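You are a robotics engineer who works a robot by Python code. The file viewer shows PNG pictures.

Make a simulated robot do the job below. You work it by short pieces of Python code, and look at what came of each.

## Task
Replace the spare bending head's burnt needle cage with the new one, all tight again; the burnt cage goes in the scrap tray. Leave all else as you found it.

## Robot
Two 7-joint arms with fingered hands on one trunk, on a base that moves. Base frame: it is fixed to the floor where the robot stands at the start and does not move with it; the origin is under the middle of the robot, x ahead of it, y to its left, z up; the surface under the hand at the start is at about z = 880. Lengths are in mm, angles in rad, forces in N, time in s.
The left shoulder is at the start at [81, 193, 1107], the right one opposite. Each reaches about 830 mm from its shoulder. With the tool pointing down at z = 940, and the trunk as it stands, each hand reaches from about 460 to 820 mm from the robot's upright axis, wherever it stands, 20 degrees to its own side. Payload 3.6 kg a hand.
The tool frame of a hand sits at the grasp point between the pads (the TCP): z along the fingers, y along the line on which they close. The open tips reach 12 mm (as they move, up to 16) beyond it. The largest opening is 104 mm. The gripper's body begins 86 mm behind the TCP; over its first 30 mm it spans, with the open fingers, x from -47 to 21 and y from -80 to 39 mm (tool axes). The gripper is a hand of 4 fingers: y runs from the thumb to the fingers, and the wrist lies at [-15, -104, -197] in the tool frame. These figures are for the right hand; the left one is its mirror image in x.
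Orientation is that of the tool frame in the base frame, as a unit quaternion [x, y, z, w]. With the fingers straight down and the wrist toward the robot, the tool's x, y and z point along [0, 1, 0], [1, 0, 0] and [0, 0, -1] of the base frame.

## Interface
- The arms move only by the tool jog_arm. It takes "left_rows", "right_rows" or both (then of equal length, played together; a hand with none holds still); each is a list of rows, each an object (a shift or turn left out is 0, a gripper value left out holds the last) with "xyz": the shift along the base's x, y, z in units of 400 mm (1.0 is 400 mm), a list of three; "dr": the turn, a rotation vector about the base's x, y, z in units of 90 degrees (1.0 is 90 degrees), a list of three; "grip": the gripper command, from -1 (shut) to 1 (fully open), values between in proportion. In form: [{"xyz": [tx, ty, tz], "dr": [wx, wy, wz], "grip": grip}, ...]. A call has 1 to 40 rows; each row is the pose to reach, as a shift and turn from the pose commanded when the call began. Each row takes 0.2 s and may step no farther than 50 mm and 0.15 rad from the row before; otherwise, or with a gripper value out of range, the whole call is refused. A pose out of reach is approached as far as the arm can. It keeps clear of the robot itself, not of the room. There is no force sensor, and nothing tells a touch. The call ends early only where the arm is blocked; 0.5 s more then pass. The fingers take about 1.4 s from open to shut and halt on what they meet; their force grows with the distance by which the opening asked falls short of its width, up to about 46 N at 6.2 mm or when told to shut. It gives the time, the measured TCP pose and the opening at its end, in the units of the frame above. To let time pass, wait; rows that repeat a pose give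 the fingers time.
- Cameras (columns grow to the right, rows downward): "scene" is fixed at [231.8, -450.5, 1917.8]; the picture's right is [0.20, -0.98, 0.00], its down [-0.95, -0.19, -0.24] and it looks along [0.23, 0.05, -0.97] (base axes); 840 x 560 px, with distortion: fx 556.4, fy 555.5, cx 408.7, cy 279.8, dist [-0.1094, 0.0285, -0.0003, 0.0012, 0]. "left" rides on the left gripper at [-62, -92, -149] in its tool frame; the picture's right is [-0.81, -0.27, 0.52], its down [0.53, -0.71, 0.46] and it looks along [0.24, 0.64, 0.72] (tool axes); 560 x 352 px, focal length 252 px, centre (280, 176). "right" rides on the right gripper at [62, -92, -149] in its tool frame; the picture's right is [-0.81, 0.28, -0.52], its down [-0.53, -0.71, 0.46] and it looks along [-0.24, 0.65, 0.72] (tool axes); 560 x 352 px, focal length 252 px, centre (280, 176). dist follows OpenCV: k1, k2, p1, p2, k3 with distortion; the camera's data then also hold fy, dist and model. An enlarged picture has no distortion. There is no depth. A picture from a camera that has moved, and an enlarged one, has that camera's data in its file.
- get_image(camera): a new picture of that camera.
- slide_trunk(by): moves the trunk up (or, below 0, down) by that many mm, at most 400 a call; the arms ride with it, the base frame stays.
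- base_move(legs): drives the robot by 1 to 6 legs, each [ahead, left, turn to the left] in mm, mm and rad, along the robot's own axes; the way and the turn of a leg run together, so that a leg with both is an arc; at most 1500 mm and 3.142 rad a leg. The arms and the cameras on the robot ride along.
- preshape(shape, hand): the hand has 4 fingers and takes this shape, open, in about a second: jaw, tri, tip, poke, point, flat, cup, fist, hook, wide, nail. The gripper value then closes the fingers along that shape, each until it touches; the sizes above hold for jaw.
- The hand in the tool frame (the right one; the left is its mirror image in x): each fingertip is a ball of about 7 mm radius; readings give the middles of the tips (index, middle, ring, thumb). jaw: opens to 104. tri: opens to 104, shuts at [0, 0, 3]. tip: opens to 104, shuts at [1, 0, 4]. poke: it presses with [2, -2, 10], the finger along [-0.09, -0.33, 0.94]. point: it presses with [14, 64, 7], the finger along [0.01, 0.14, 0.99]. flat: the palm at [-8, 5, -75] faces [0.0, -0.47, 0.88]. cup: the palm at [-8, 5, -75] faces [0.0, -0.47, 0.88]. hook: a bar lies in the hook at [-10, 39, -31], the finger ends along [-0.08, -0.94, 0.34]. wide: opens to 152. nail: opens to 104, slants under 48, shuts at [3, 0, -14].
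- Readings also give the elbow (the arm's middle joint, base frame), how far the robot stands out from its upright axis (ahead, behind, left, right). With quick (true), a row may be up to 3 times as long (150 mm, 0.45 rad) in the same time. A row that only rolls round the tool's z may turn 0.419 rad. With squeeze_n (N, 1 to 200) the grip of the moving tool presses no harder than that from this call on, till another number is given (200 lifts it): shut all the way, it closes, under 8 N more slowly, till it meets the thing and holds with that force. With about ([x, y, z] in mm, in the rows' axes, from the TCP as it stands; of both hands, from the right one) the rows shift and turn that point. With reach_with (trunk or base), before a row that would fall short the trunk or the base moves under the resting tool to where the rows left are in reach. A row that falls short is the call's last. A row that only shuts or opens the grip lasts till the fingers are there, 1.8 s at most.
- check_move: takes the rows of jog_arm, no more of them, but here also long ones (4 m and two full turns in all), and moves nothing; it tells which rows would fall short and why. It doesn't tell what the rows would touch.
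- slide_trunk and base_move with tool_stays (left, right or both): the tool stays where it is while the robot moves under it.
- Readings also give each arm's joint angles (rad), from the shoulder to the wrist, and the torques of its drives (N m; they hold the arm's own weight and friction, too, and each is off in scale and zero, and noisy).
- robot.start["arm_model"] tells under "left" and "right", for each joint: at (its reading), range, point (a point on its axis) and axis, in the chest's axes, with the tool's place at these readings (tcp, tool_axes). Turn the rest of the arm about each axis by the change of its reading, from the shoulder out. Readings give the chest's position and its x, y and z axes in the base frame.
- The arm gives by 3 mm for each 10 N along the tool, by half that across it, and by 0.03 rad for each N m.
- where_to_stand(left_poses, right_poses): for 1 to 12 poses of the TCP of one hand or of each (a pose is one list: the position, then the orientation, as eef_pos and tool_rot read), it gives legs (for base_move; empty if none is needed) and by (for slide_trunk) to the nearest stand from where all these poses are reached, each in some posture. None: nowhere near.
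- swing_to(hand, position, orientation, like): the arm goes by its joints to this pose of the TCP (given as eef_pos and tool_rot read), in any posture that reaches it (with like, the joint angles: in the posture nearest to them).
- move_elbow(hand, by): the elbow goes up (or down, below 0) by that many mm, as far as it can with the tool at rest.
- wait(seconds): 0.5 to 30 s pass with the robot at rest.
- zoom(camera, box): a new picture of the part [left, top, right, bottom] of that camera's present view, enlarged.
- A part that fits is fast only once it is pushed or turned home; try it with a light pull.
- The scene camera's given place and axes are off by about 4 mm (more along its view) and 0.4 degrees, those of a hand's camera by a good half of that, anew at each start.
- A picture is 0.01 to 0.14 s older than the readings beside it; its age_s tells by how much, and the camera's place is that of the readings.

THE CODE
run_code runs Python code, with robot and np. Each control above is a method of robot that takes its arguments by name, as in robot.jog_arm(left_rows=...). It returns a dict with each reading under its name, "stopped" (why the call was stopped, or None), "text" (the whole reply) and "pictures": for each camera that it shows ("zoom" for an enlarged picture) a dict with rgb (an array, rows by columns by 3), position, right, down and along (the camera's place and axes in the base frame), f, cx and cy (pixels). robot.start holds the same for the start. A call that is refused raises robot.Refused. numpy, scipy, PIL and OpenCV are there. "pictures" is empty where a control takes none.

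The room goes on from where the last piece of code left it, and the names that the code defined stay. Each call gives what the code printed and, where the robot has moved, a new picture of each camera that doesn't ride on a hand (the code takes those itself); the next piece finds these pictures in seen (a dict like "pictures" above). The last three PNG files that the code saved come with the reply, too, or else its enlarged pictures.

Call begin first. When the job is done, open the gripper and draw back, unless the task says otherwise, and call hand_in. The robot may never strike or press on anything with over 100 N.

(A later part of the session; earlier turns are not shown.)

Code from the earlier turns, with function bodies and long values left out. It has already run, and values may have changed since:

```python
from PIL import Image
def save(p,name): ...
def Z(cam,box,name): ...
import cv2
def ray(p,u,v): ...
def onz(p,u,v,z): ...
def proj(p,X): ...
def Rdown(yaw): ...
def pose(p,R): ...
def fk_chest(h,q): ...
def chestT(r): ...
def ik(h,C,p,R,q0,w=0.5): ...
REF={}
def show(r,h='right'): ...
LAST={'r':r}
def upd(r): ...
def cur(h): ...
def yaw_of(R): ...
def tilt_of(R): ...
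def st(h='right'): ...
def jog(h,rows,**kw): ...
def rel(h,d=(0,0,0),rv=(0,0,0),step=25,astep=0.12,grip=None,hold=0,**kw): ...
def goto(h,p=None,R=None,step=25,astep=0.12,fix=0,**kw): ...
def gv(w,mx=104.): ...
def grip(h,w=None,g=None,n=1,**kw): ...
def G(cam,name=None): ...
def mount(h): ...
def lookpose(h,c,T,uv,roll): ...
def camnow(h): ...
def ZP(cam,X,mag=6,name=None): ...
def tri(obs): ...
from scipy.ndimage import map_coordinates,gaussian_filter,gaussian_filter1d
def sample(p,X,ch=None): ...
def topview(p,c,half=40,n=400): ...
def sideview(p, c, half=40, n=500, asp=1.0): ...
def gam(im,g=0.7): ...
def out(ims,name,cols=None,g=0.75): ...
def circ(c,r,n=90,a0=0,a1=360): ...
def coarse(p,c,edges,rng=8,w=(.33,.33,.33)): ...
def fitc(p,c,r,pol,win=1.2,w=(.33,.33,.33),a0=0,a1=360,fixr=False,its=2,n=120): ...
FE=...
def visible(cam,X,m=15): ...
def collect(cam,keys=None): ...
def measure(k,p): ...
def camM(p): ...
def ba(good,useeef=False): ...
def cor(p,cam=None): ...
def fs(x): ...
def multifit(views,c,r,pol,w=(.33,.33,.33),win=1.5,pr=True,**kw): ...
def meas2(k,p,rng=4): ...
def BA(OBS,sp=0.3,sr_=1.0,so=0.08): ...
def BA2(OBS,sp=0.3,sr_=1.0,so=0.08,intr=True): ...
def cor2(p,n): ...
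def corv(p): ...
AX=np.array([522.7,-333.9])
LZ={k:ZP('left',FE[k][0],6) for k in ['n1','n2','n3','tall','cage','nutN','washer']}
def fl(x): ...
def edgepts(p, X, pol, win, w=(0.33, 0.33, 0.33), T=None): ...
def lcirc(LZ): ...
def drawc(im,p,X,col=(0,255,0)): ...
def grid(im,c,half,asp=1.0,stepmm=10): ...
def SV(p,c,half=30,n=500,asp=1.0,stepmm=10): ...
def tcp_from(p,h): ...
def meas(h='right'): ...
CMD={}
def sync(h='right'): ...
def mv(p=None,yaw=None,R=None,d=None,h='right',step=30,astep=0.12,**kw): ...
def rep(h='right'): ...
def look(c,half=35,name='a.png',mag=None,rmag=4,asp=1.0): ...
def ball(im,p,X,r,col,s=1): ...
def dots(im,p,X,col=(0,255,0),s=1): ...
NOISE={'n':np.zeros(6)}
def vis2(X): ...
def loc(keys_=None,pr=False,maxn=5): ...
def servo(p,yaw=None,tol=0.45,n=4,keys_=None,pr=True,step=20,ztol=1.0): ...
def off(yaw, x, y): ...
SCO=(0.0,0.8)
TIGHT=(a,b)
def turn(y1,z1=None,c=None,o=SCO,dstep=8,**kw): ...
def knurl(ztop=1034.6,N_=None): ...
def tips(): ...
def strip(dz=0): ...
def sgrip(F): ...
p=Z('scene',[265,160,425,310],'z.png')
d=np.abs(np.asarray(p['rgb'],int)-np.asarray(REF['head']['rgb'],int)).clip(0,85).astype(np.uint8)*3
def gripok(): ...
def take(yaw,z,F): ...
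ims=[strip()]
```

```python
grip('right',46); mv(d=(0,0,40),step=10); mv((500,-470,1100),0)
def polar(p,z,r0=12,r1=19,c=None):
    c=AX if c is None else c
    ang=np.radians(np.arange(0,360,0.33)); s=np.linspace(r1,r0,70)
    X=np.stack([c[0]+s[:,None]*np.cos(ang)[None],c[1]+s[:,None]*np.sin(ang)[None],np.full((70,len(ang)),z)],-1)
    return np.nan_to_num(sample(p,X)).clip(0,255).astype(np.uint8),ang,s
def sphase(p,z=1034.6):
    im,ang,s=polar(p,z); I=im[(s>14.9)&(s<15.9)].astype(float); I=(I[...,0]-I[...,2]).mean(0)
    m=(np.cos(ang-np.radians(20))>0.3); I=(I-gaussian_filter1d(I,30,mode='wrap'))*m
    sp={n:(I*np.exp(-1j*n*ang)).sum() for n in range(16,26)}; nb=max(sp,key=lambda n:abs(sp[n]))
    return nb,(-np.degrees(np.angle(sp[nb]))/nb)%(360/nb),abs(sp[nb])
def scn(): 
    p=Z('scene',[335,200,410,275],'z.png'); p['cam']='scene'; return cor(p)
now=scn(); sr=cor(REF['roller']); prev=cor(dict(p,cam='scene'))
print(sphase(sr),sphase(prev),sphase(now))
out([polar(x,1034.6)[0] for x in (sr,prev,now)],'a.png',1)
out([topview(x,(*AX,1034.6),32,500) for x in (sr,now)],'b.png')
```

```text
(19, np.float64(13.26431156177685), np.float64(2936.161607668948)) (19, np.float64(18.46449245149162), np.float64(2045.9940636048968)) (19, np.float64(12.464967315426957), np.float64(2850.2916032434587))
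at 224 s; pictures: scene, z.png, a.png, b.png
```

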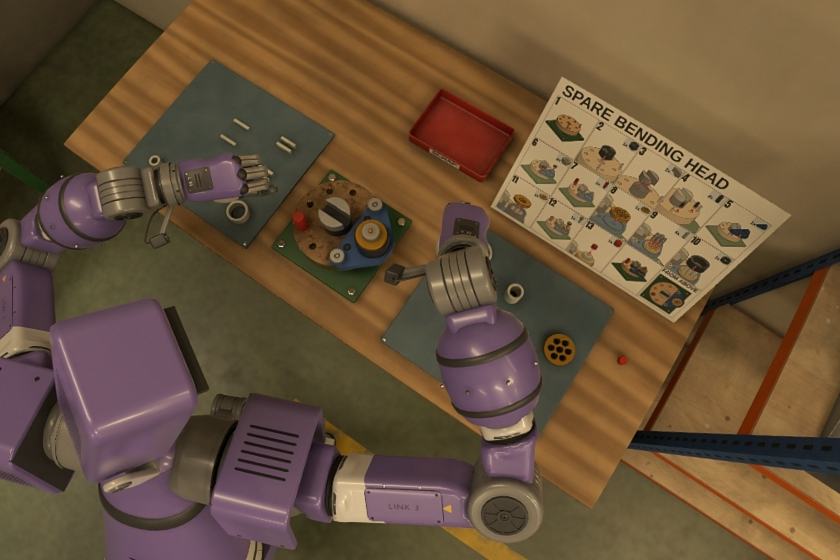

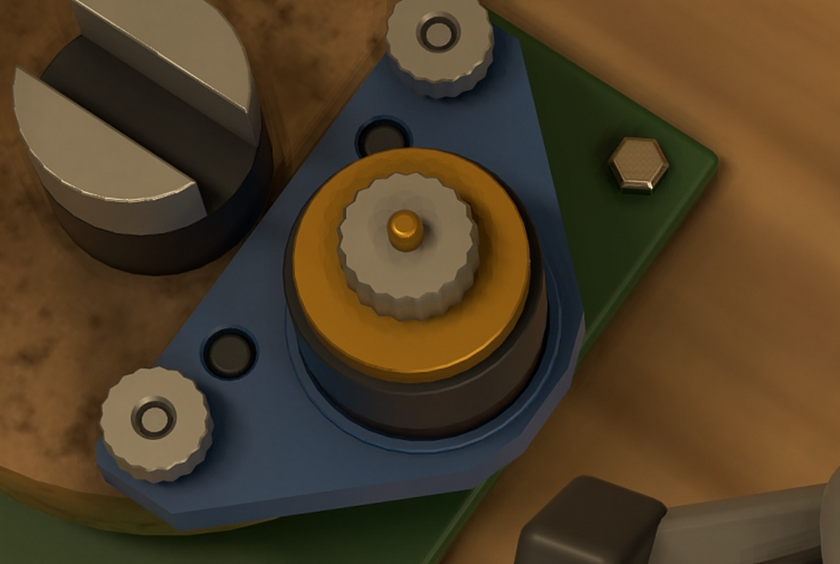

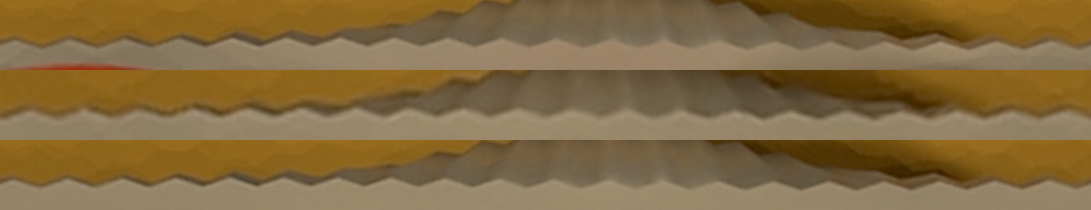

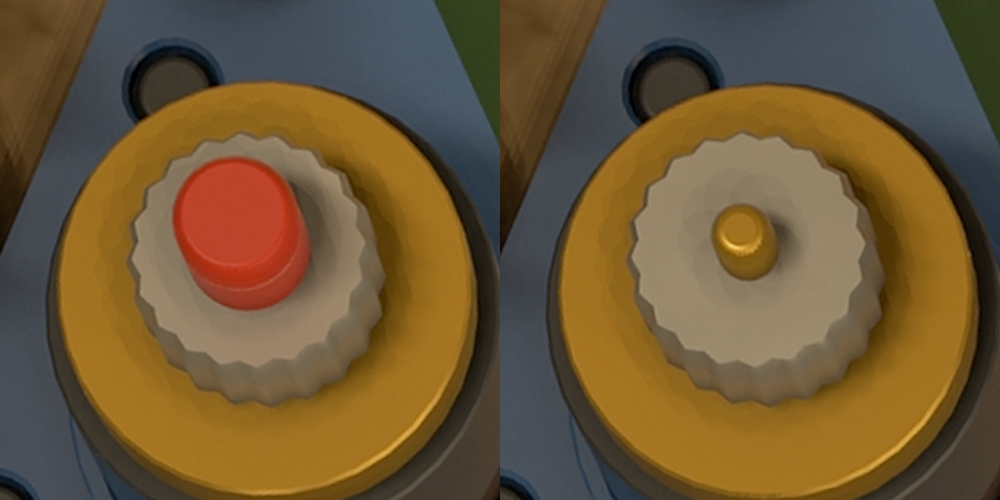

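```python
def kphase(dz=0):
    P,R=loc(); y=yaw_of(R); p=cor2(ZP('right',(*AX,1028+dz),6),NOISE['n'])
    ang=np.radians(y+np.linspace(70,127,120)); s=np.linspace(13.5,17.5,60)
    X=np.stack([AX[0]+s[:,None]*np.cos(ang)[None],AX[1]+s[:,None]*np.sin(ang)[None],np.full((60,120),1034.6+dz)],-1)
    im=np.nan_to_num(sample(p,X)); g=gaussian_filter1d(im.mean(2),2,axis=0,order=1); g=gaussian_filter1d(g,1.5,axis=1)
    e=s[10+(-g[10:50]).argmax(0)]; e=e-np.polyval(np.polyfit(ang,e,1),ang); c=(e*np.exp(-19j*ang)).sum()
    return P,y,(-np.degrees(np.angle(c))/19)%18.95,abs(c)/60,topview(p,(*AX,1034.6+dz),22,220)
mv((*AX,1075),0); mv((*AX,1045),0)
print(take(0,1032.5,12),tips()); k=kphase(); print(k[:4]); ims=[k[4]]
for y in [6,12,18,24,30,36,42]:
    turn(y,dstep=3); k=kphase(); print(y,'%.2f ph %.1f a %.2f'%k[1:4],k[0]-CMD['right'][0],tips()); ims.append(k[4])
    if not gripok() or np.linalg.norm(k[0]-CMD['right'][0])>3.5: break
out(ims,'a.png',4); grip('right',42)
```

```text
True w 28.2 i [ 8.5 20.   3.1] m [-9.2 19.9  3.5] t [ -0.9 -19.3   1.2]
(array([ 521.22, -334.17, 1031.73]), np.float64(0.2015684782231404), np.float64(16.490969060952057), np.float64(0.44439498797031335))
6 5.96 ph 1.6 a 0.47 [-0.74 -0.45 -0.21] w 27.3 i [ 7.9 20.3  3.9] m [-9.2 19.9  3.5] t [  0.9 -18.6   2.9]
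12 11.84 ph 8.0 a 0.15 [-0.86 -0.5   0.59] w 25.6 i [ 7.9 20.3  3.9] m [-9.2 19.9  3.5] t [  0.1 -18.6   3.1]
18 17.91 ph 14.2 a 0.50 [-0.68 -0.6  -0.19] w 25.6 i [ 7.9 20.3  3.9] m [-9.2 19.9  3.5] t [  0.1 -18.6   3.1]
24 23.89 ph 0.9 a 0.35 [-0.69 -0.63  0.27] w 25.6 i [ 9.3 19.3  4.2] m [-9.2 19.9  3.5] t [ -0.8 -18.6   2.7]
30 29.84 ph 2.5 a 0.10 [-1.1  -0.61  0.89] w 26.0 i [ 9.3 19.3  4.2] m [-9.2 19.9  3.5] t [ -0.8 -18.6   2.7]
36 35.88 ph 13.4 a 0.47 [-0.77 -0.53  0.3 ] w 26.1 i [ 9.3 19.3  4.2] m [-9.2 19.9  3.5] t [ -0.8 -18.6   2.7]
42 42.00 ph 0.6 a 0.48 [-0.4  -0.51  0.44] w 26.1 i [ 9.3 19.3  4.2] m [-9.2 19.9  3.5] t [ -0.6 -19.9   3.2]
at 239 s; pictures: scene, a.png
```

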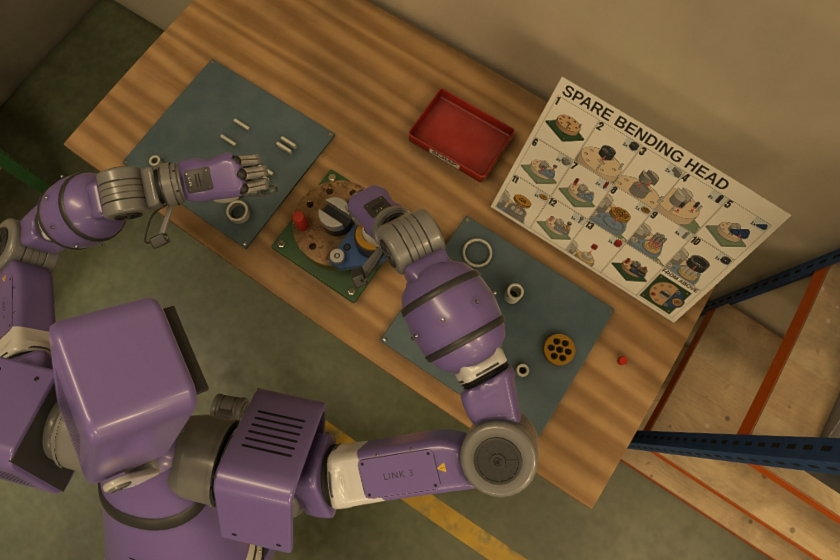

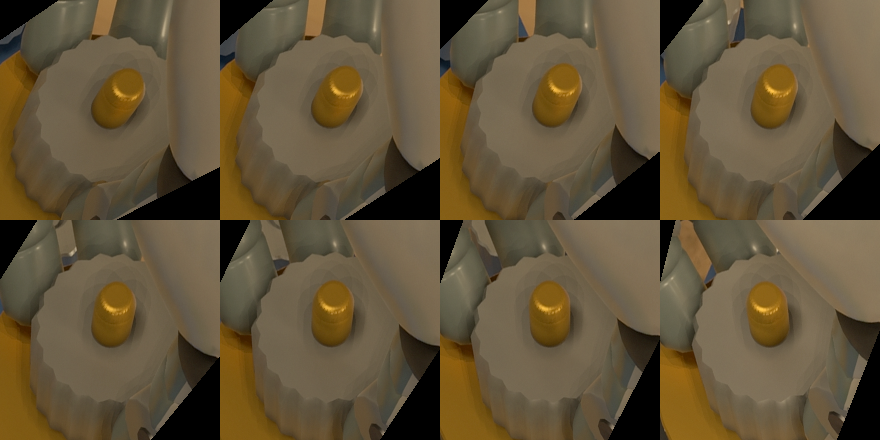

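```python
RC=np.array([487.,-283.,979.])
def gimg(im):
    g=gaussian_filter(np.log(im.astype(np.float32).mean(2)+10),1.2); return np.hypot(*np.gradient(g)).astype(np.float32)
LT=gimg(sideview(cor(LZ['nutN']),RC,16,214))[8:-8,8:-8]
LREG={'d':np.zeros(3)}
def lreg(pr=False):
    p=cor(ZP('left',RC,6)); I=gimg(sideview(p,RC,22,294)); sc=cv2.matchTemplate(I,LT,cv2.TM_CCOEFF_NORMED); i,j=np.unravel_index(sc.argmax(),sc.shape)
    def sub(a,b,c): return 0.5*(a-c)/(a-2*b+c)
    try: di=i+sub(*sc[i-1:i+2,j])-48; dj=j+sub(*sc[i,j-1:j+2])-48
    except Exception: di=dj=0
    d=RC-p['position']; d[2]=0; d/=np.linalg.norm(d); rt=np.array([d[1],-d[0],0]); e=(dj*rt-di*np.array([0,0,1.]))*44/293
    LREG['d']=-e if sc.max()>0.5 else np.zeros(3); LREG['q']=sc.max()
    if pr: print('lreg',LREG['d'],'q %.2f'%sc.max())
def LP(X,mag=6,reg=True):
    if reg: lreg()
    p=cor(ZP('left',X,mag)); p['position']=p['position']+LREG['d']; p['raw']=None; return p
def SV(p,c,half=30,n=500,asp=1.0,stepmm=10): return grid(sideview(p if 'raw' in p else cor(p),c,half,n,asp),c,half,asp,stepmm)
def look(c,half=35,name='a.png',mag=None,rmag=4,asp=1.0):
    c=np.array(c,float); d=np.linalg.norm(camnow('left')['position']-c)
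    a=LP(c,mag or min(6,352/251.7*d/(2.3*half))); b=ZP('right',c,rmag)
    A=SV(a,c,half,520,asp); B=cv2.resize(np.array(b['rgb']),(int(A.shape[0]*560/352),A.shape[0]),interpolation=cv2.INTER_CUBIC)
    Image.fromarray(gam(np.hstack([A,B]),0.7)).save(name); return a,b
def nipz(p=None,z0=1040):
    p=p or LP((*AX,z0)); im=sideview(p,(*AX,z0),15,301).astype(float); gold=(im[...,0]-im[...,2])/(im[...,0]+10)
    col=gold[:,135:166].mean(1); rows=np.nonzero(col>0.72)[0]; rows=rows[rows<260]
    # foot of the nipple: the last row of the first golden run
    run=np.split(rows,np.nonzero(np.diff(rows)>3)[0]+1); run=max(run,key=len)
    return z0+15-run[0]*0.1,z0+15-run[-1]*0.1
print('tight (unregistered)',nipz(cor(TIGHT[0])))
lreg(True); print(nipz()); ZS=0.0; TOT=63
def stroke(y0,y1,dz,F=10):
    turn(y0,dstep=8)
    ok=take(y0,1032.5+dz,F)
    if not ok: print('bad grip',tips()); grip('right',42); return False
    n=3
    for i in range(1,n+1):
        turn(y0+(y1-y0)*i/n,dstep=6)
        if not gripok(): print('slip',tips()); grip('right',42); return False
    s=tips(); P,R=loc(); print('end %.1f'%yaw_of(R),P-CMD['right'][0],s); grip('right',42); return True
stroke(-40,70,0.3); turn(15); print(nipz()); rep()
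a,b=look((*AX,1030),35,rmag=3)
```

```text
tight (unregistered) (np.float64(1042.2), np.float64(1035.9))
lreg [-0.64 -0.15  1.64] q 0.98
(np.float64(1042.8), np.float64(1034.7))
end 70.2 [0.33 0.61 0.58] w 25.3 i [ 8.8 19.6  4. ] m [-9.1 19.1  3.5] t [ -0.3 -21.3   2.8]
(np.float64(1043.3), np.float64(1035.1))
t 253.9 cmd [ 521.93 -334.11 1032.8 ] cam-cmd [-0.31 -0.78 -0.05] eef-cmd [-0.83 -1.19  0.  ] yaw 15.0 tilt [-0.02  0.23] w 41.7 idx [ 8.2 27.3  3.8] th [ -0.7 -29.3   3.6] q [-0.03  1.96  0.88  2.14  1.59 -1.07  0.68]
at 254 s; pictures: scene, a.png
```

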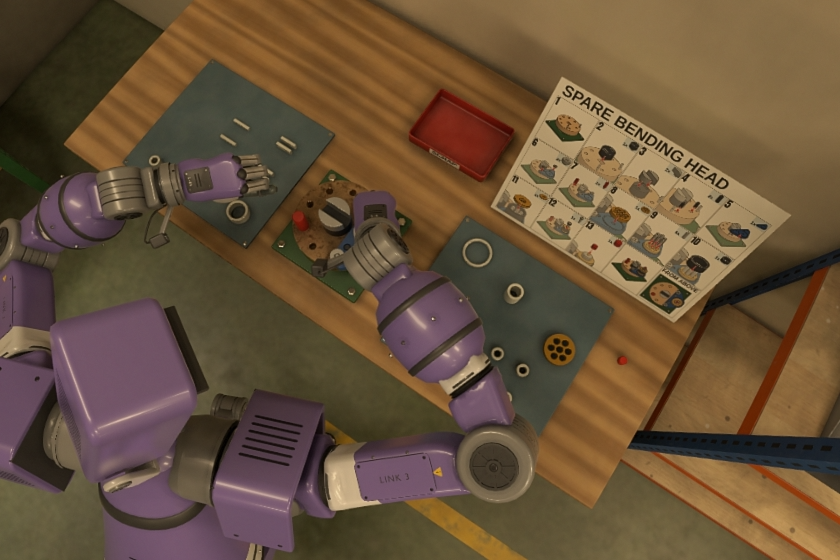

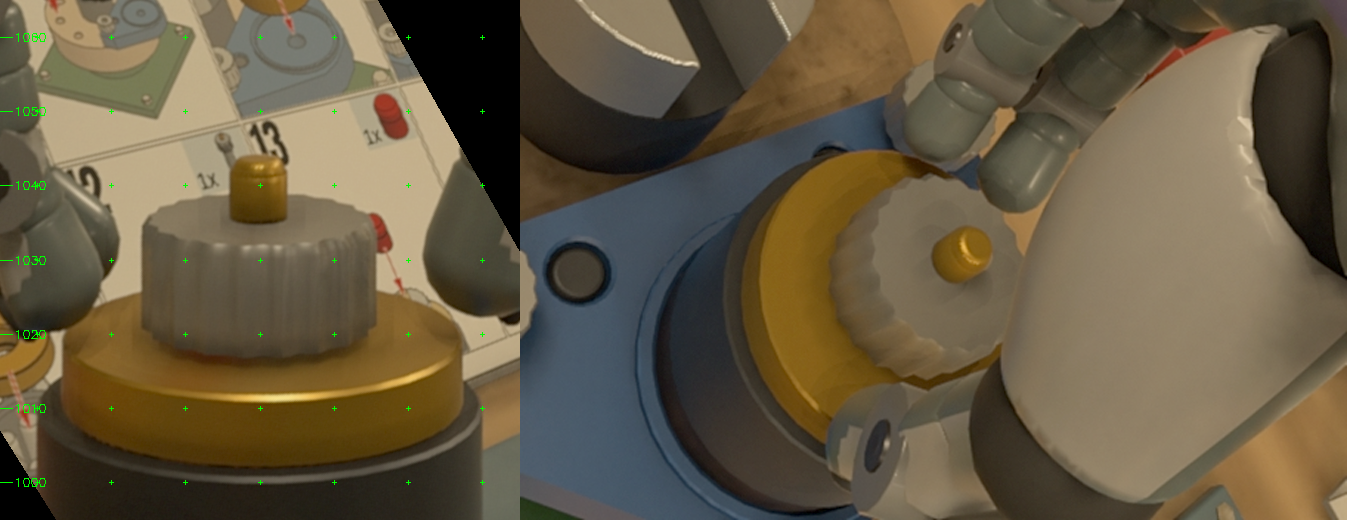

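```python
TOT=173; hs=[nipz()]
for i in range(5):
    dz=hs[-1][0]-1042.6
    if not stroke(-40,70,dz): break
    TOT+=110; turn(15); hs.append(nipz(z0=1040+dz)); print(TOT,hs[-1],LREG['q'])
    if hs[-1][0]-hs[-2][0]<0.15: break
a,b=look((*AX,1030),35,rmag=3)
```

```text
end 69.9 [-0.    0.67 -0.52] w 25.9 i [ 9.7 18.   3.8] m [-8.7 18.9  4. ] t [  2.2 -20.6   3.3]
283 (np.float64(1043.8), np.float64(1035.7)) 0.9636417
end 70.3 [ 0.36  1.18 -0.23] w 24.5 i [ 8.1 18.5  4. ] m [-9.  19.4  3.9] t [  0.4 -20.5   3.4]
393 (np.float64(1044.3), np.float64(1036.2)) 0.9848421
end 70.2 [0.23 0.95 0.15] w 25.9 i [ 9.2 19.   4.3] m [-10.6  19.4   3.5] t [ -1.4 -21.    2.6]
503 (np.float64(1044.9), np.float64(1036.8)) 0.96574163
end 69.9 [ 0.58  0.49 -0.39] w 24.5 i [ 8.4 18.6  3.9] m [-9.4 18.7  3.5] t [ -0.1 -20.3   3.7]
613 (np.float64(1045.4), np.float64(1037.4)) 0.97443855
end 70.1 [0.01 0.83 0.56] w 23.1 i [ 9.1 18.3  4.1] m [-8.8 19.   4.3] t [  0.4 -21.3   3.2]
723 (np.float64(1045.9), np.float64(1037.8000000000002)) 0.964586
at 328 s; pictures: scene, a.png
```

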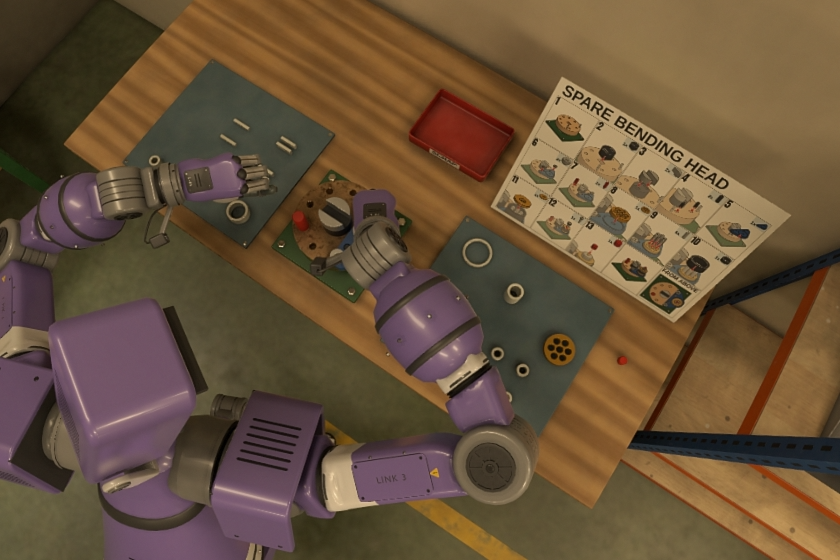

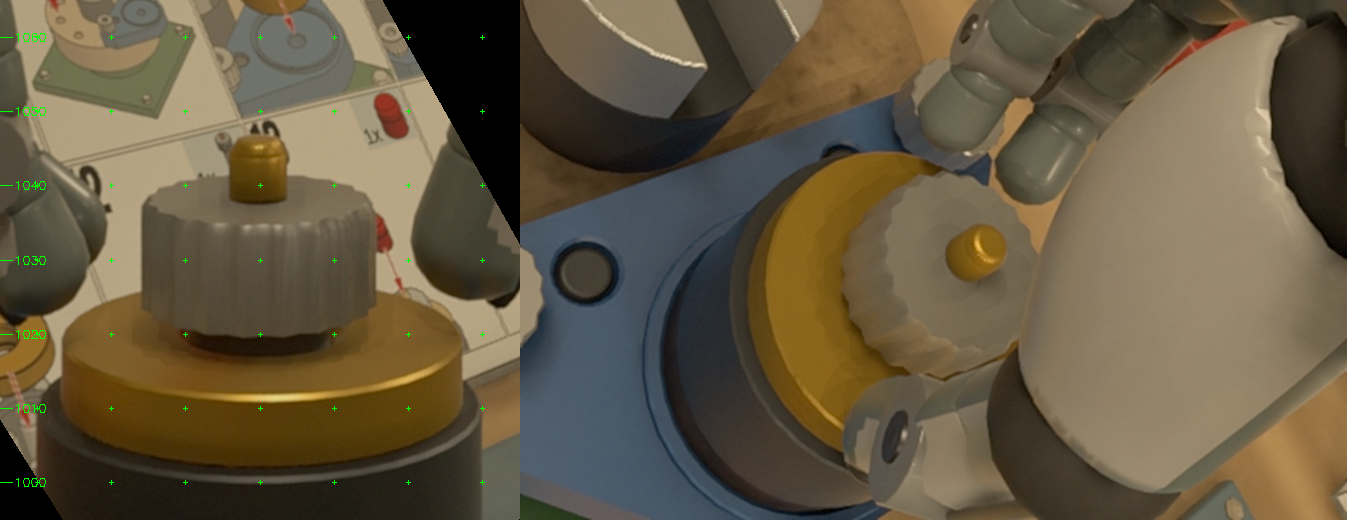

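```python
for i in range(6):
    dz=hs[-1][0]-1042.6
    if not stroke(-40,70,dz-0.8): break
    TOT+=110; turn(15); hs.append(nipz(z0=1040+dz)); print(TOT,hs[-1],LREG['q'])
    if hs[-1][0]-hs[-2][0]<0.25: break
a,b=look((*AX,1030),35,rmag=3)
```

```text
end 70.1 [-0.31  0.89  0.03] w 25.1 i [ 8.7 18.6  3.9] m [-9.1 19.2  3.6] t [  1.4 -21.8   2.2]
833 (np.float64(1046.4), np.float64(1038.4)) 0.9682895
end 70.1 [ 0.3   0.32 -0.24] w 24.6 i [ 9.2 19.5  4. ] m [-8.8 19.3  3.7] t [  0.7 -21.    3.4]
943 (np.float64(1047.0000000000002), np.float64(1038.9)) 0.97001576
end 70.1 [0.24 0.75 1.24] w 25.3 i [ 7.4 19.4  3.1] m [-8.5 19.1  3.3] t [ -0.6 -21.1   3. ]
1053 (np.float64(1047.5000000000002), np.float64(1039.4000000000003)) 0.9598751
end 70.2 [-0.02  0.12 -0.16] w 23.6 i [ 9.  18.8  4.3] m [-9.4 19.7  3.4] t [  0.1 -20.9   3.6]
1163 (np.float64(1048.0000000000002), np.float64(1040.0000000000002)) 0.9562448
end 69.8 [ 0.62  1.18 -0.8 ] w 25.2 i [ 9.8 19.5  3.9] m [-9.1 18.4  4.1] t [ -0.6 -20.9   2.7]
1273 (np.float64(1048.6000000000004), np.float64(1040.5000000000002)) 0.9613722
end 70.5 [-0.13  0.5   0.34] w 23.9 i [ 8.  18.9  3.8] m [-7.4 20.4  4.4] t [  1.1 -20.7   2.3]
1383 (np.float64(1049.1000000000004), np.float64(1041.1000000000004)) 0.9604676
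at 418 s; pictures: scene, a.png
```

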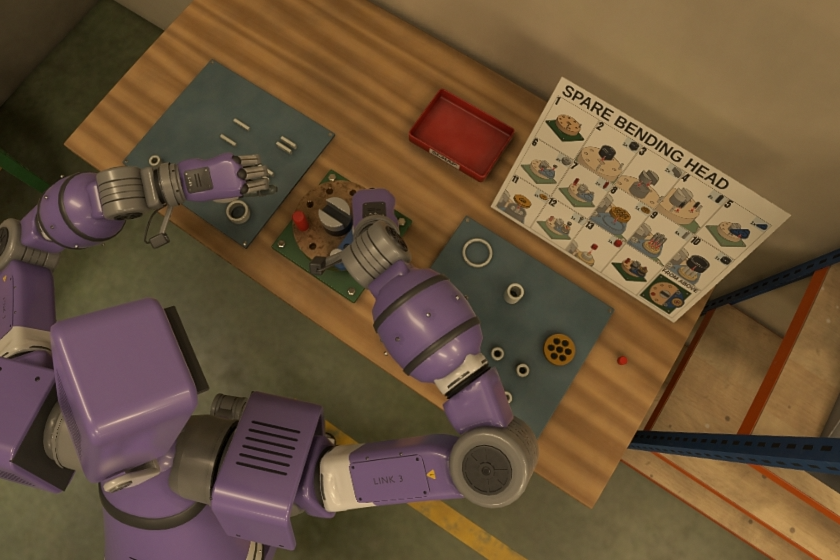

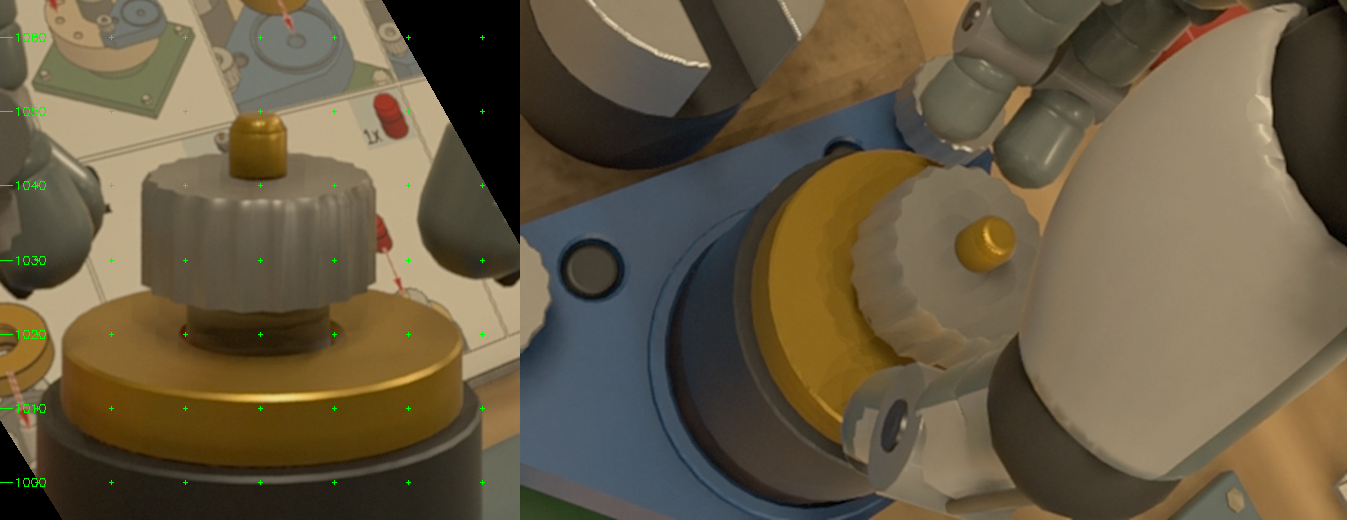

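```python
for i in range(7):
    dz=hs[-1][0]-1042.6
    if not stroke(-40,70,dz-0.8): break
    TOT+=110; turn(15); hs.append(nipz(z0=1040+dz)); print(TOT,hs[-1],LREG['q'])
    if hs[-1][0]-hs[-2][0]<0.3: break
a,b=look((*AX,1035),35,rmag=3)
```

```text
end 70.2 [-0.26 -0.02  0.43] w 27.6 i [ 8.3 19.1  3.7] m [-9.  20.3  3.5] t [ -0.7 -20.2   1.7]
1493 (np.float64(1049.5000000000005), np.float64(1041.4000000000005)) 0.96395606
end 69.8 [ 0.14  0.19 -1.06] w 25.7 i [ 8.9 18.5  3.6] m [-9.3 19.2  3.8] t [  0.2 -19.9   3.3]
1603 (np.float64(1049.5000000000005), np.float64(1041.4000000000005)) 0.9663349
at 448 s; pictures: scene, a.png
```

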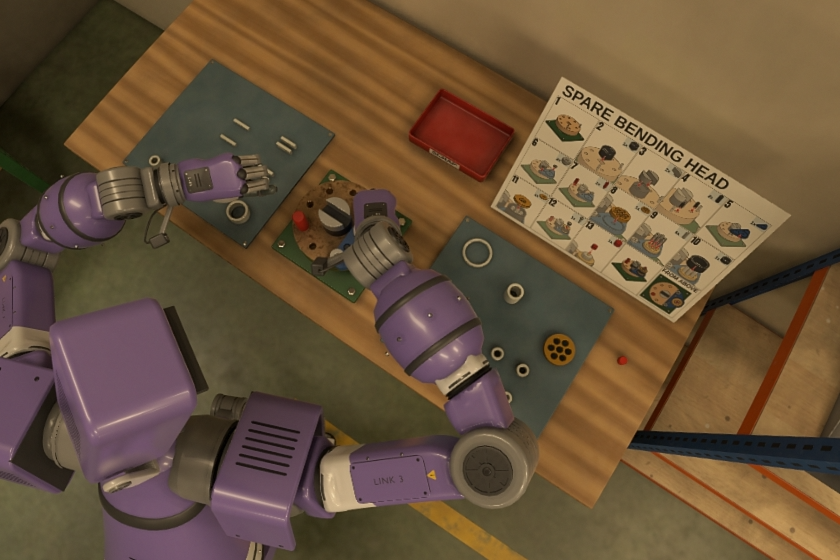

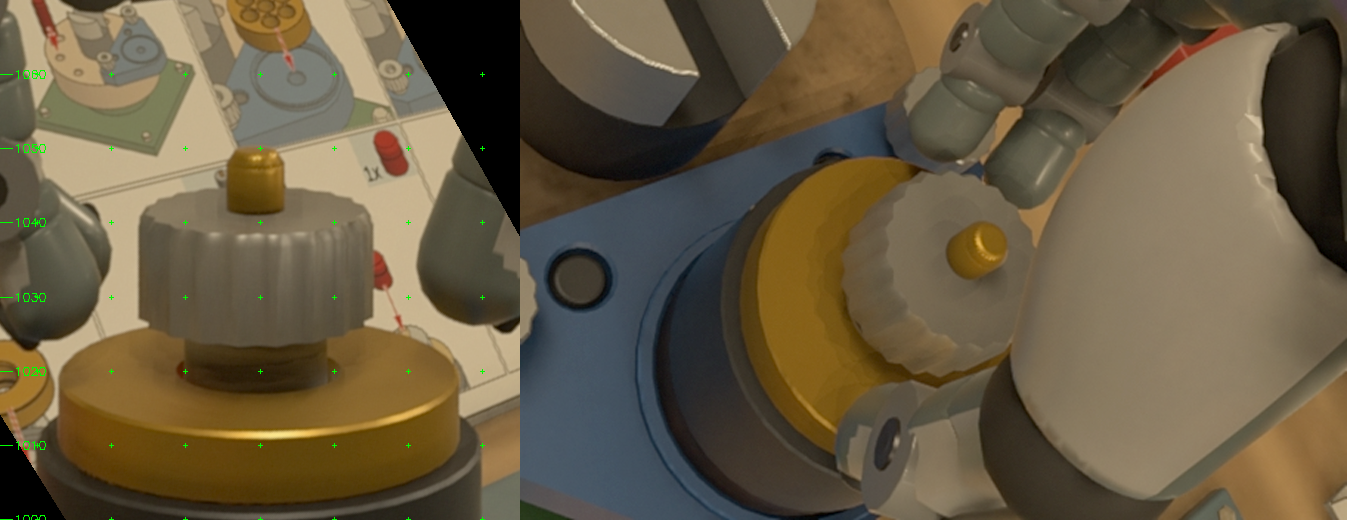

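```python
print(take(15,1038.3,10),tips())
mv(d=(0,0,8),step=2); print(tips()); loc(pr=True)
a,b=look((*AX,1035),40,'a.png',rmag=3)
mv(d=(0,0,12),step=3); print(tips()); loc(pr=True)
a,b=look((*AX,1035),40,'b.png',rmag=3)
```

```text
True w 25.7 i [ 9.7 20.3  4. ] m [-8.7 20.2  4.2] t [  0.  -21.1   2.8]
w 25.6 i [ 9.  18.8  3.7] m [-8.7 20.2  4.2] t [  0.  -21.1   2.8]
loc [ 521.66 -334.31 1046.72] -cmd [-0.26 -0.2   0.42] yaw 15.27 [-0.16  0.17] ['nutN', 'dowN'] res 0.07 | raw cam [0.85 0.08 0.41] eef [-0.26 -0.09  0.28]
w 25.6 i [ 9.  18.8  3.7] m [-8.7 20.2  4.2] t [ -0.3 -21.3   2.8]
loc [ 520.74 -333.77 1058.25] -cmd [-1.18  0.33 -0.05] yaw 15.25 [-0.01  0.26] ['nutN', 'dowN'] res 0.08 | raw cam [-0.37 -0.68 -0.22] eef [ 0.06  0.67 -0.65]
at 455 s; pictures: scene, a.png, b.png
```

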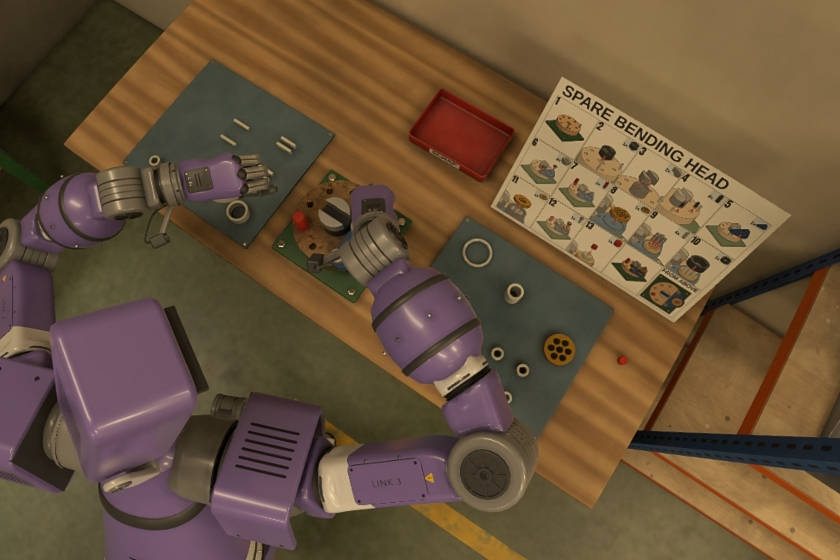

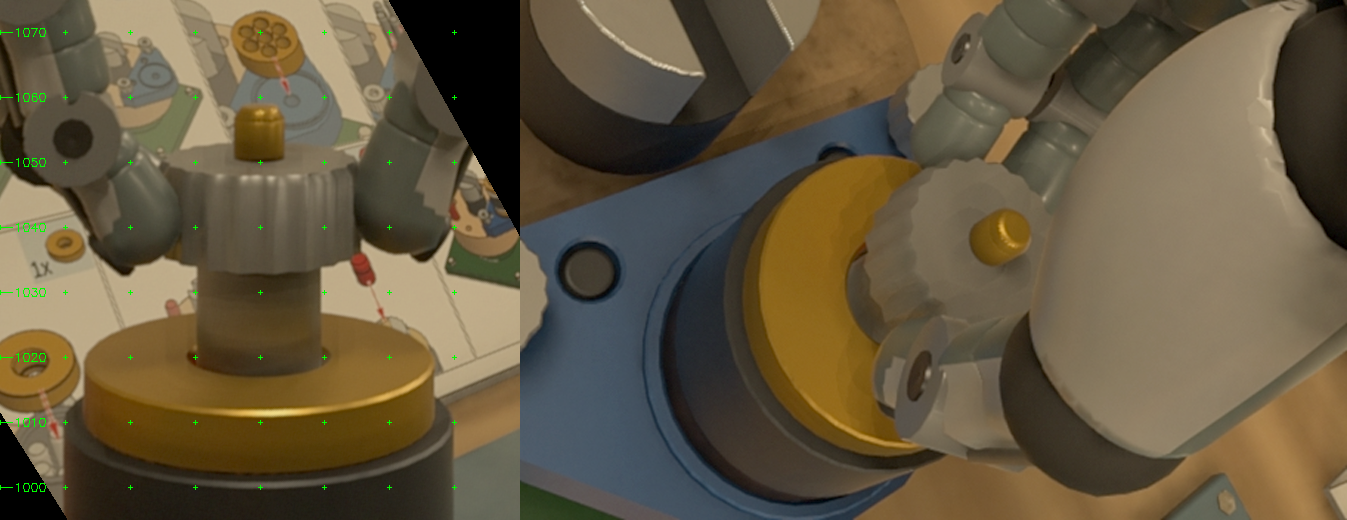

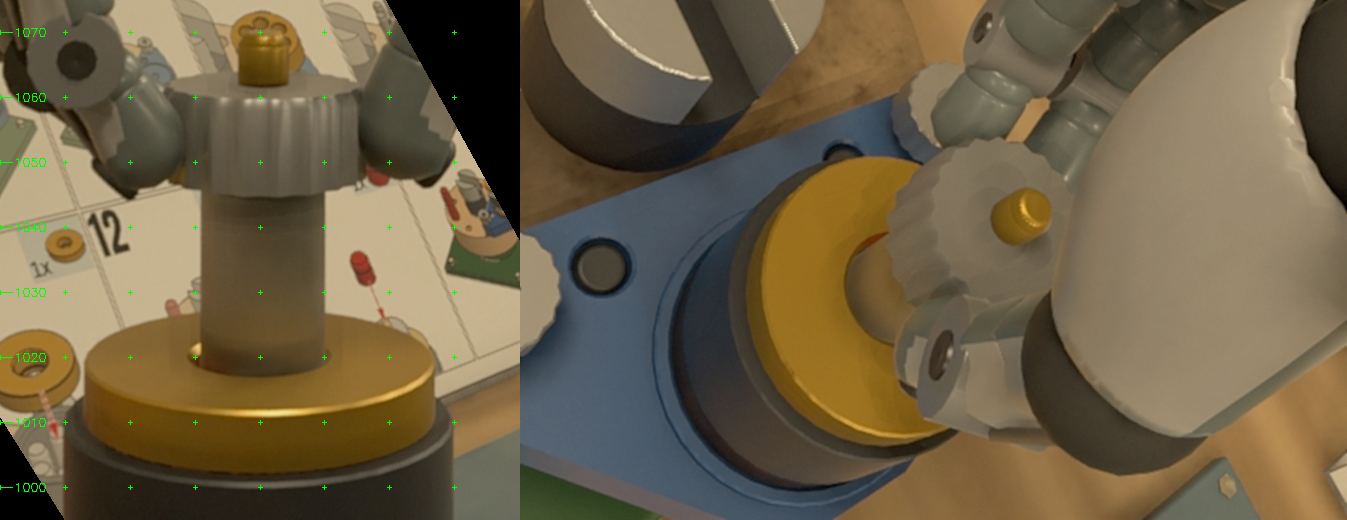

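```python
mv(d=(0.5,0,20),step=4); mv(d=(0,0,30),step=6); print(tips()); P,R=loc(pr=True)
a,b=look((*AX,1062),55,'a.png',rmag=3); SCREWHOLD=(a,b,P,R)
```

```text
w 24.6 i [ 9.  18.8  3.7] m [-8.7 20.2  4.2] t [  0.3 -20.    2.9]
loc [ 522.86 -333.56 1108.77] -cmd [0.43 0.55 0.47] yaw 15.32 [-0.12  0.28] ['nutN', 'dowN'] res 0.08 | raw cam [-0.68  0.36 -0.23] eef [-0.56  0.06  0.43]
at 458 s; pictures: scene, a.png
```

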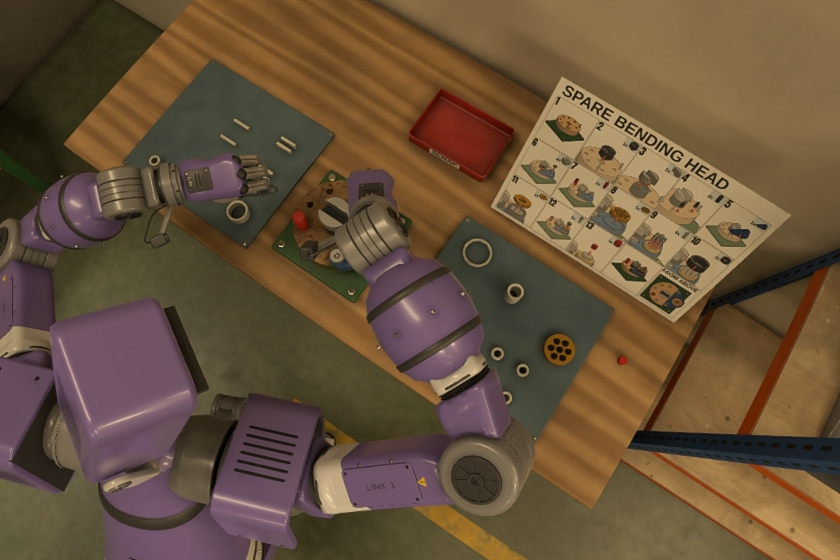

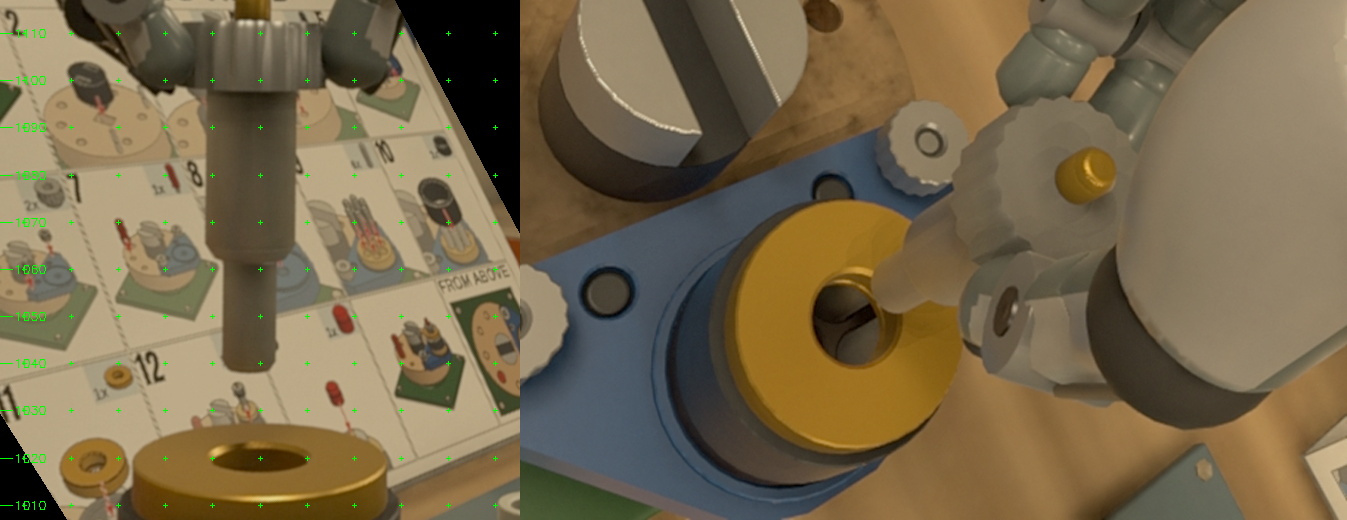

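```python
def axis_obs(p,c,r,z0,z1,win=4,show=None,sides=(-1,1)):
    # lateral offset of a near-vertical cylinder from the vertical through c, seen in p, between heights z0..z1
    c=np.array(c,float)[:2]; d=np.r_[c,0]-p['position']; d[2]=0; D=np.linalg.norm(d); d/=D; rt=np.array([d[1],-d[0],0])
    zs=np.linspace(z0,z1,60); s=np.arange(-r-win-1,r+win+1,0.05); X=np.r_[c,0]+s[None,:,None]*rt+zs[:,None,None]*np.array([0,0,1.])
    im=sample(p,X); L=np.log(np.nan_to_num(im,nan=60).clip(0,255)+15); g=np.sqrt((gaussian_filter1d(L,3.5,axis=1,order=1)**2).sum(2)); g=np.minimum(g,np.percentile(g,97))
    reff=r*D/np.sqrt(D*D-r*r); best=(-1,0,0); t=(zs-zs.mean()); ii=np.arange(60)
    for sl in np.arange(-0.12,0.121,0.005):
        o=np.arange(-win,win,0.05); sc=0
        for sg in sides:
            idx=np.clip(np.round((o[:,None]+sg*reff+sl*t[None]-s[0])/0.05).astype(int),0,len(s)-1); sc=sc+np.sqrt(g[ii[None],idx].mean(1))
        if sc.max()>best[0]: best=(sc.max(),o[sc.argmax()],sl)
    return dict(rt=rt,o=best[1],sl=best[2],zm=zs.mean(),c=c,sc=best[0])
def axis2(o1,o2,z):
    A=np.array([o1['rt'][:2],o2['rt'][:2]]); b=np.array([o['o']+o['sl']*(z-o['zm'])+o['rt'][:2]@o['c'] for o in (o1,o2)])
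    return np.linalg.solve(A,b),np.linalg.solve(A,[o1['sl'],o2['sl']])
TALL=FE['tall'][0]
mv(d=(0,-60,5)); mv(np.r_[TALL[:2],1110]-off(15,*SCO)); print(tips())
P,R=servo(np.r_[TALL[:2],1004]-off(15,*SCO),15,tol=0.7); print(tips())
a=cor(ZP('left',(*TALL[:2],955),5)); b=cor2(ZP('right',(*TALL[:2],950),5),NOISE['n'])
out([SV(a,(*TALL[:2],955),45,500),SV(b,(*TALL[:2],955),45,500)],'a.png')
```

```text
w 25.0 i [ 9.  18.8  3.7] m [-8.7 20.2  4.2] t [  0.3 -19.7   3.3]
servo [ 494.54 -604.97 1004.  ] err [-0.14 -0.26  0.95] its 3 yaw 14.9 [ 0.02 -0.04] ['tall', 'n1', 'ring'] res 0.03
w 26.0 i [ 9.  18.8  3.7] m [-8.7 20.2  4.2] t [ -1.8 -20.5   3.3]
at 464 s; pictures: scene, a.png
```

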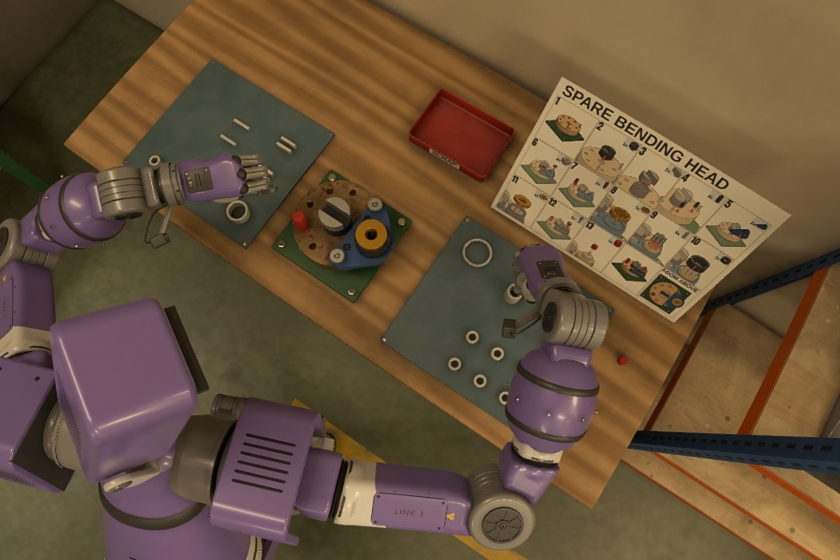

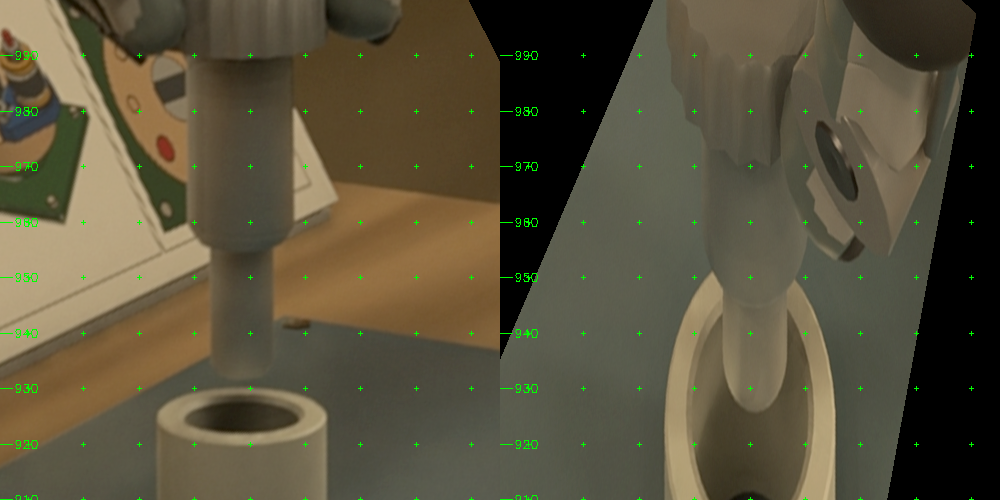

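```python
mv(d=(0.2,0.9,-15),step=5); mv(d=(0,0,-16),step=3); P,R=loc(pr=True); print(tips())
mv(d=(0,0,-(P[2]-959.5)),step=3); P,R=loc(pr=True); print(tips())
a=cor(ZP('left',(*TALL[:2],945),5)); ims=[SV(a,(*TALL[:2],945),45,500)]
grip('right',45); mv(d=(0,0,40),step=10)
a=cor(ZP('left',(*TALL[:2],945),5)); ims.append(SV(a,(*TALL[:2],945),45,500)); out(ims,'a.png')
mv(d=(0,0,90)); mv((540,-410,1085),0); P,R=loc(pr=True)
b=cor2(ZP('right',(*AX,1005),3.5),NOISE['n']); save(b,'b.png')
```

```text
loc [ 493.58 -605.36  973.54] -cmd [-1.16 -1.3   0.54] yaw 14.87 [-0.1  -0.07] ['n1', 'ring'] res 0.02 | raw cam [-0.3   0.17  0.66] eef [-0.58 -0.54  0.46]
w 25.0 i [ 8.4 20.4  3.4] m [-8.7 20.2  4.2] t [ -0.5 -19.6   3.3]
loc [ 494.21 -603.61  960.63] -cmd [-0.53  0.45  1.67] yaw 14.89 [ 0.03 -0.09] ['n1', 'ring'] res 0.01 | raw cam [-0.25  1.45 -0.26] eef [-0.61 -0.09 -0.23]
w 25.8 i [ 8.7 19.3  3.2] m [-8.7 20.2  4.2] t [ -1.1 -19.8   1.9]
loc [ 537.54 -408.86 1085.58] -cmd [-2.46  1.14  0.58] yaw 0.06 [-0.15 -0.07] ['nutN', 'dowN', 'nutF'] res 0.17 | raw cam [ 0.51 -0.4  -0.66] eef [-0.54 -0.14  1.52]
at 474 s; pictures: scene, a.png, b.png
```

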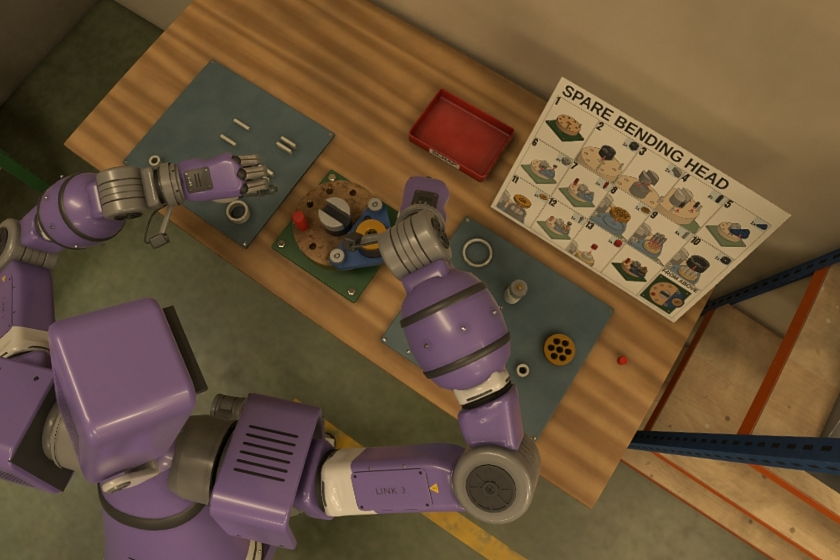

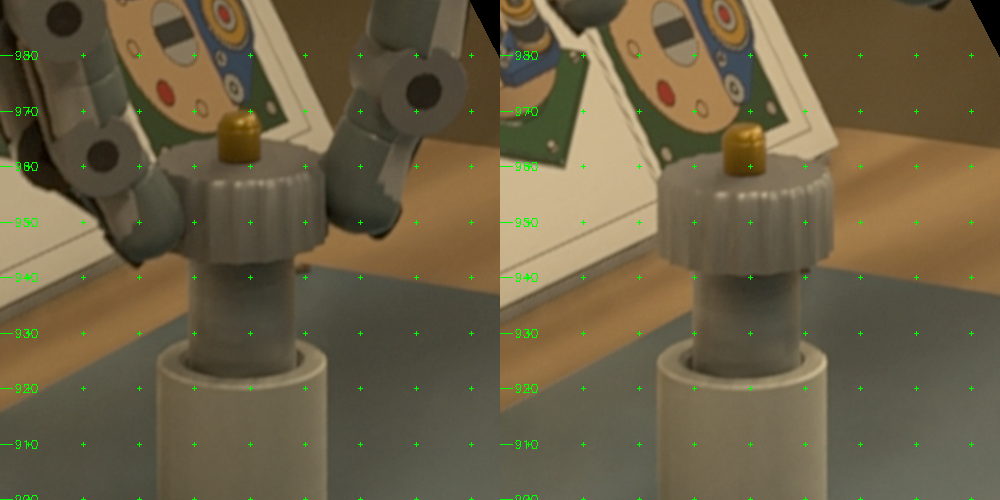

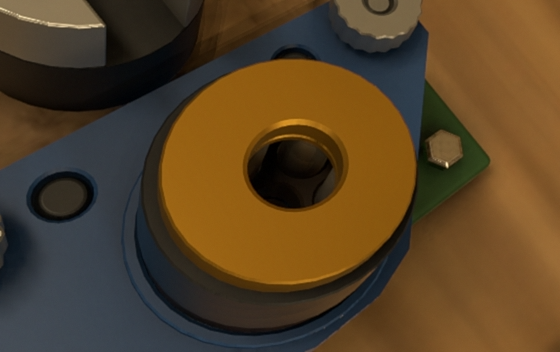

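```python
RO=(0.0,0.4)
grip('right',76); mv(np.r_[AX,1060],15); servo(np.r_[AX,1040]-off(15,*RO),15,tol=0.8)
servo(np.r_[AX,1006]-off(15,*RO),15,tol=0.4,step=8,n=5); print(tips())
grip('right',64); print(tips()); grip('right',g=-1,squeeze_n=5,n=2); print(tips()); grip('right',g=-1,squeeze_n=13,n=2); print(tips()); loc(pr=True)
a,b=look((*AX,1000),50,'a.png',rmag=2.5)
mv(d=(0,0,6),step=1.5); print(tips()); loc(pr=True)
a,b=look((*AX,1000),50,'b.png',rmag=2.5)
```

```text
servo [ 522.31 -334.   1040.  ] err [-0.09  0.06  0.47] its 2 yaw 15.0 [-0.29  0.07] ['nutN', 'dowN'] res 0.08
servo [ 522.31 -334.   1006.  ] err [ 0.31 -0.19 -0.95] its 1 yaw 15.0 [-0.48  0.  ] ['nutN', 'dowN', 'ring'] res 0.07
w 74.9 i [ 9.1 45.2  4.2] m [-9.1 45.3  3.4] t [ -0.2 -46.6   3.1]
w 63.2 i [ 9.5 39.1  3.9] m [-8.4 39.8  4.2] t [ -0.1 -38.6   2.5]
w 54.7 i [ 9.4 34.6  3.7] m [-9.1 34.1  4.1] t [  1.  -35.3   2.9]
w 52.9 i [ 9.7 34.8  4.1] m [-9.3 33.1  3.3] t [  0.1 -34.9   3.1]
loc [ 522.47 -334.06 1004.97] -cmd [ 0.15 -0.06 -1.03] yaw 15.00 [-0.49 -0.03] ['nutN', 'dowN', 'ring'] res 0.18 | raw cam [ 0.93 -1.02 -0.35] eef [-0.47 -0.54 -0.37]
w 52.8 i [ 9.7 34.8  4.1] m [-9.3 33.1  3.3] t [  0.1 -34.9   3.1]
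loc [ 522.36 -333.7  1008.69] -cmd [ 0.05  0.3  -3.31] yaw 14.97 [-0.39 -0.02] ['nutN', 'dowN', 'ring'] res 0.26 | raw cam [ 0.43 -0.63  0.4 ] eef [-0.46 -0.3   0.11]
at 484 s; pictures: scene, a.png, b.png
```

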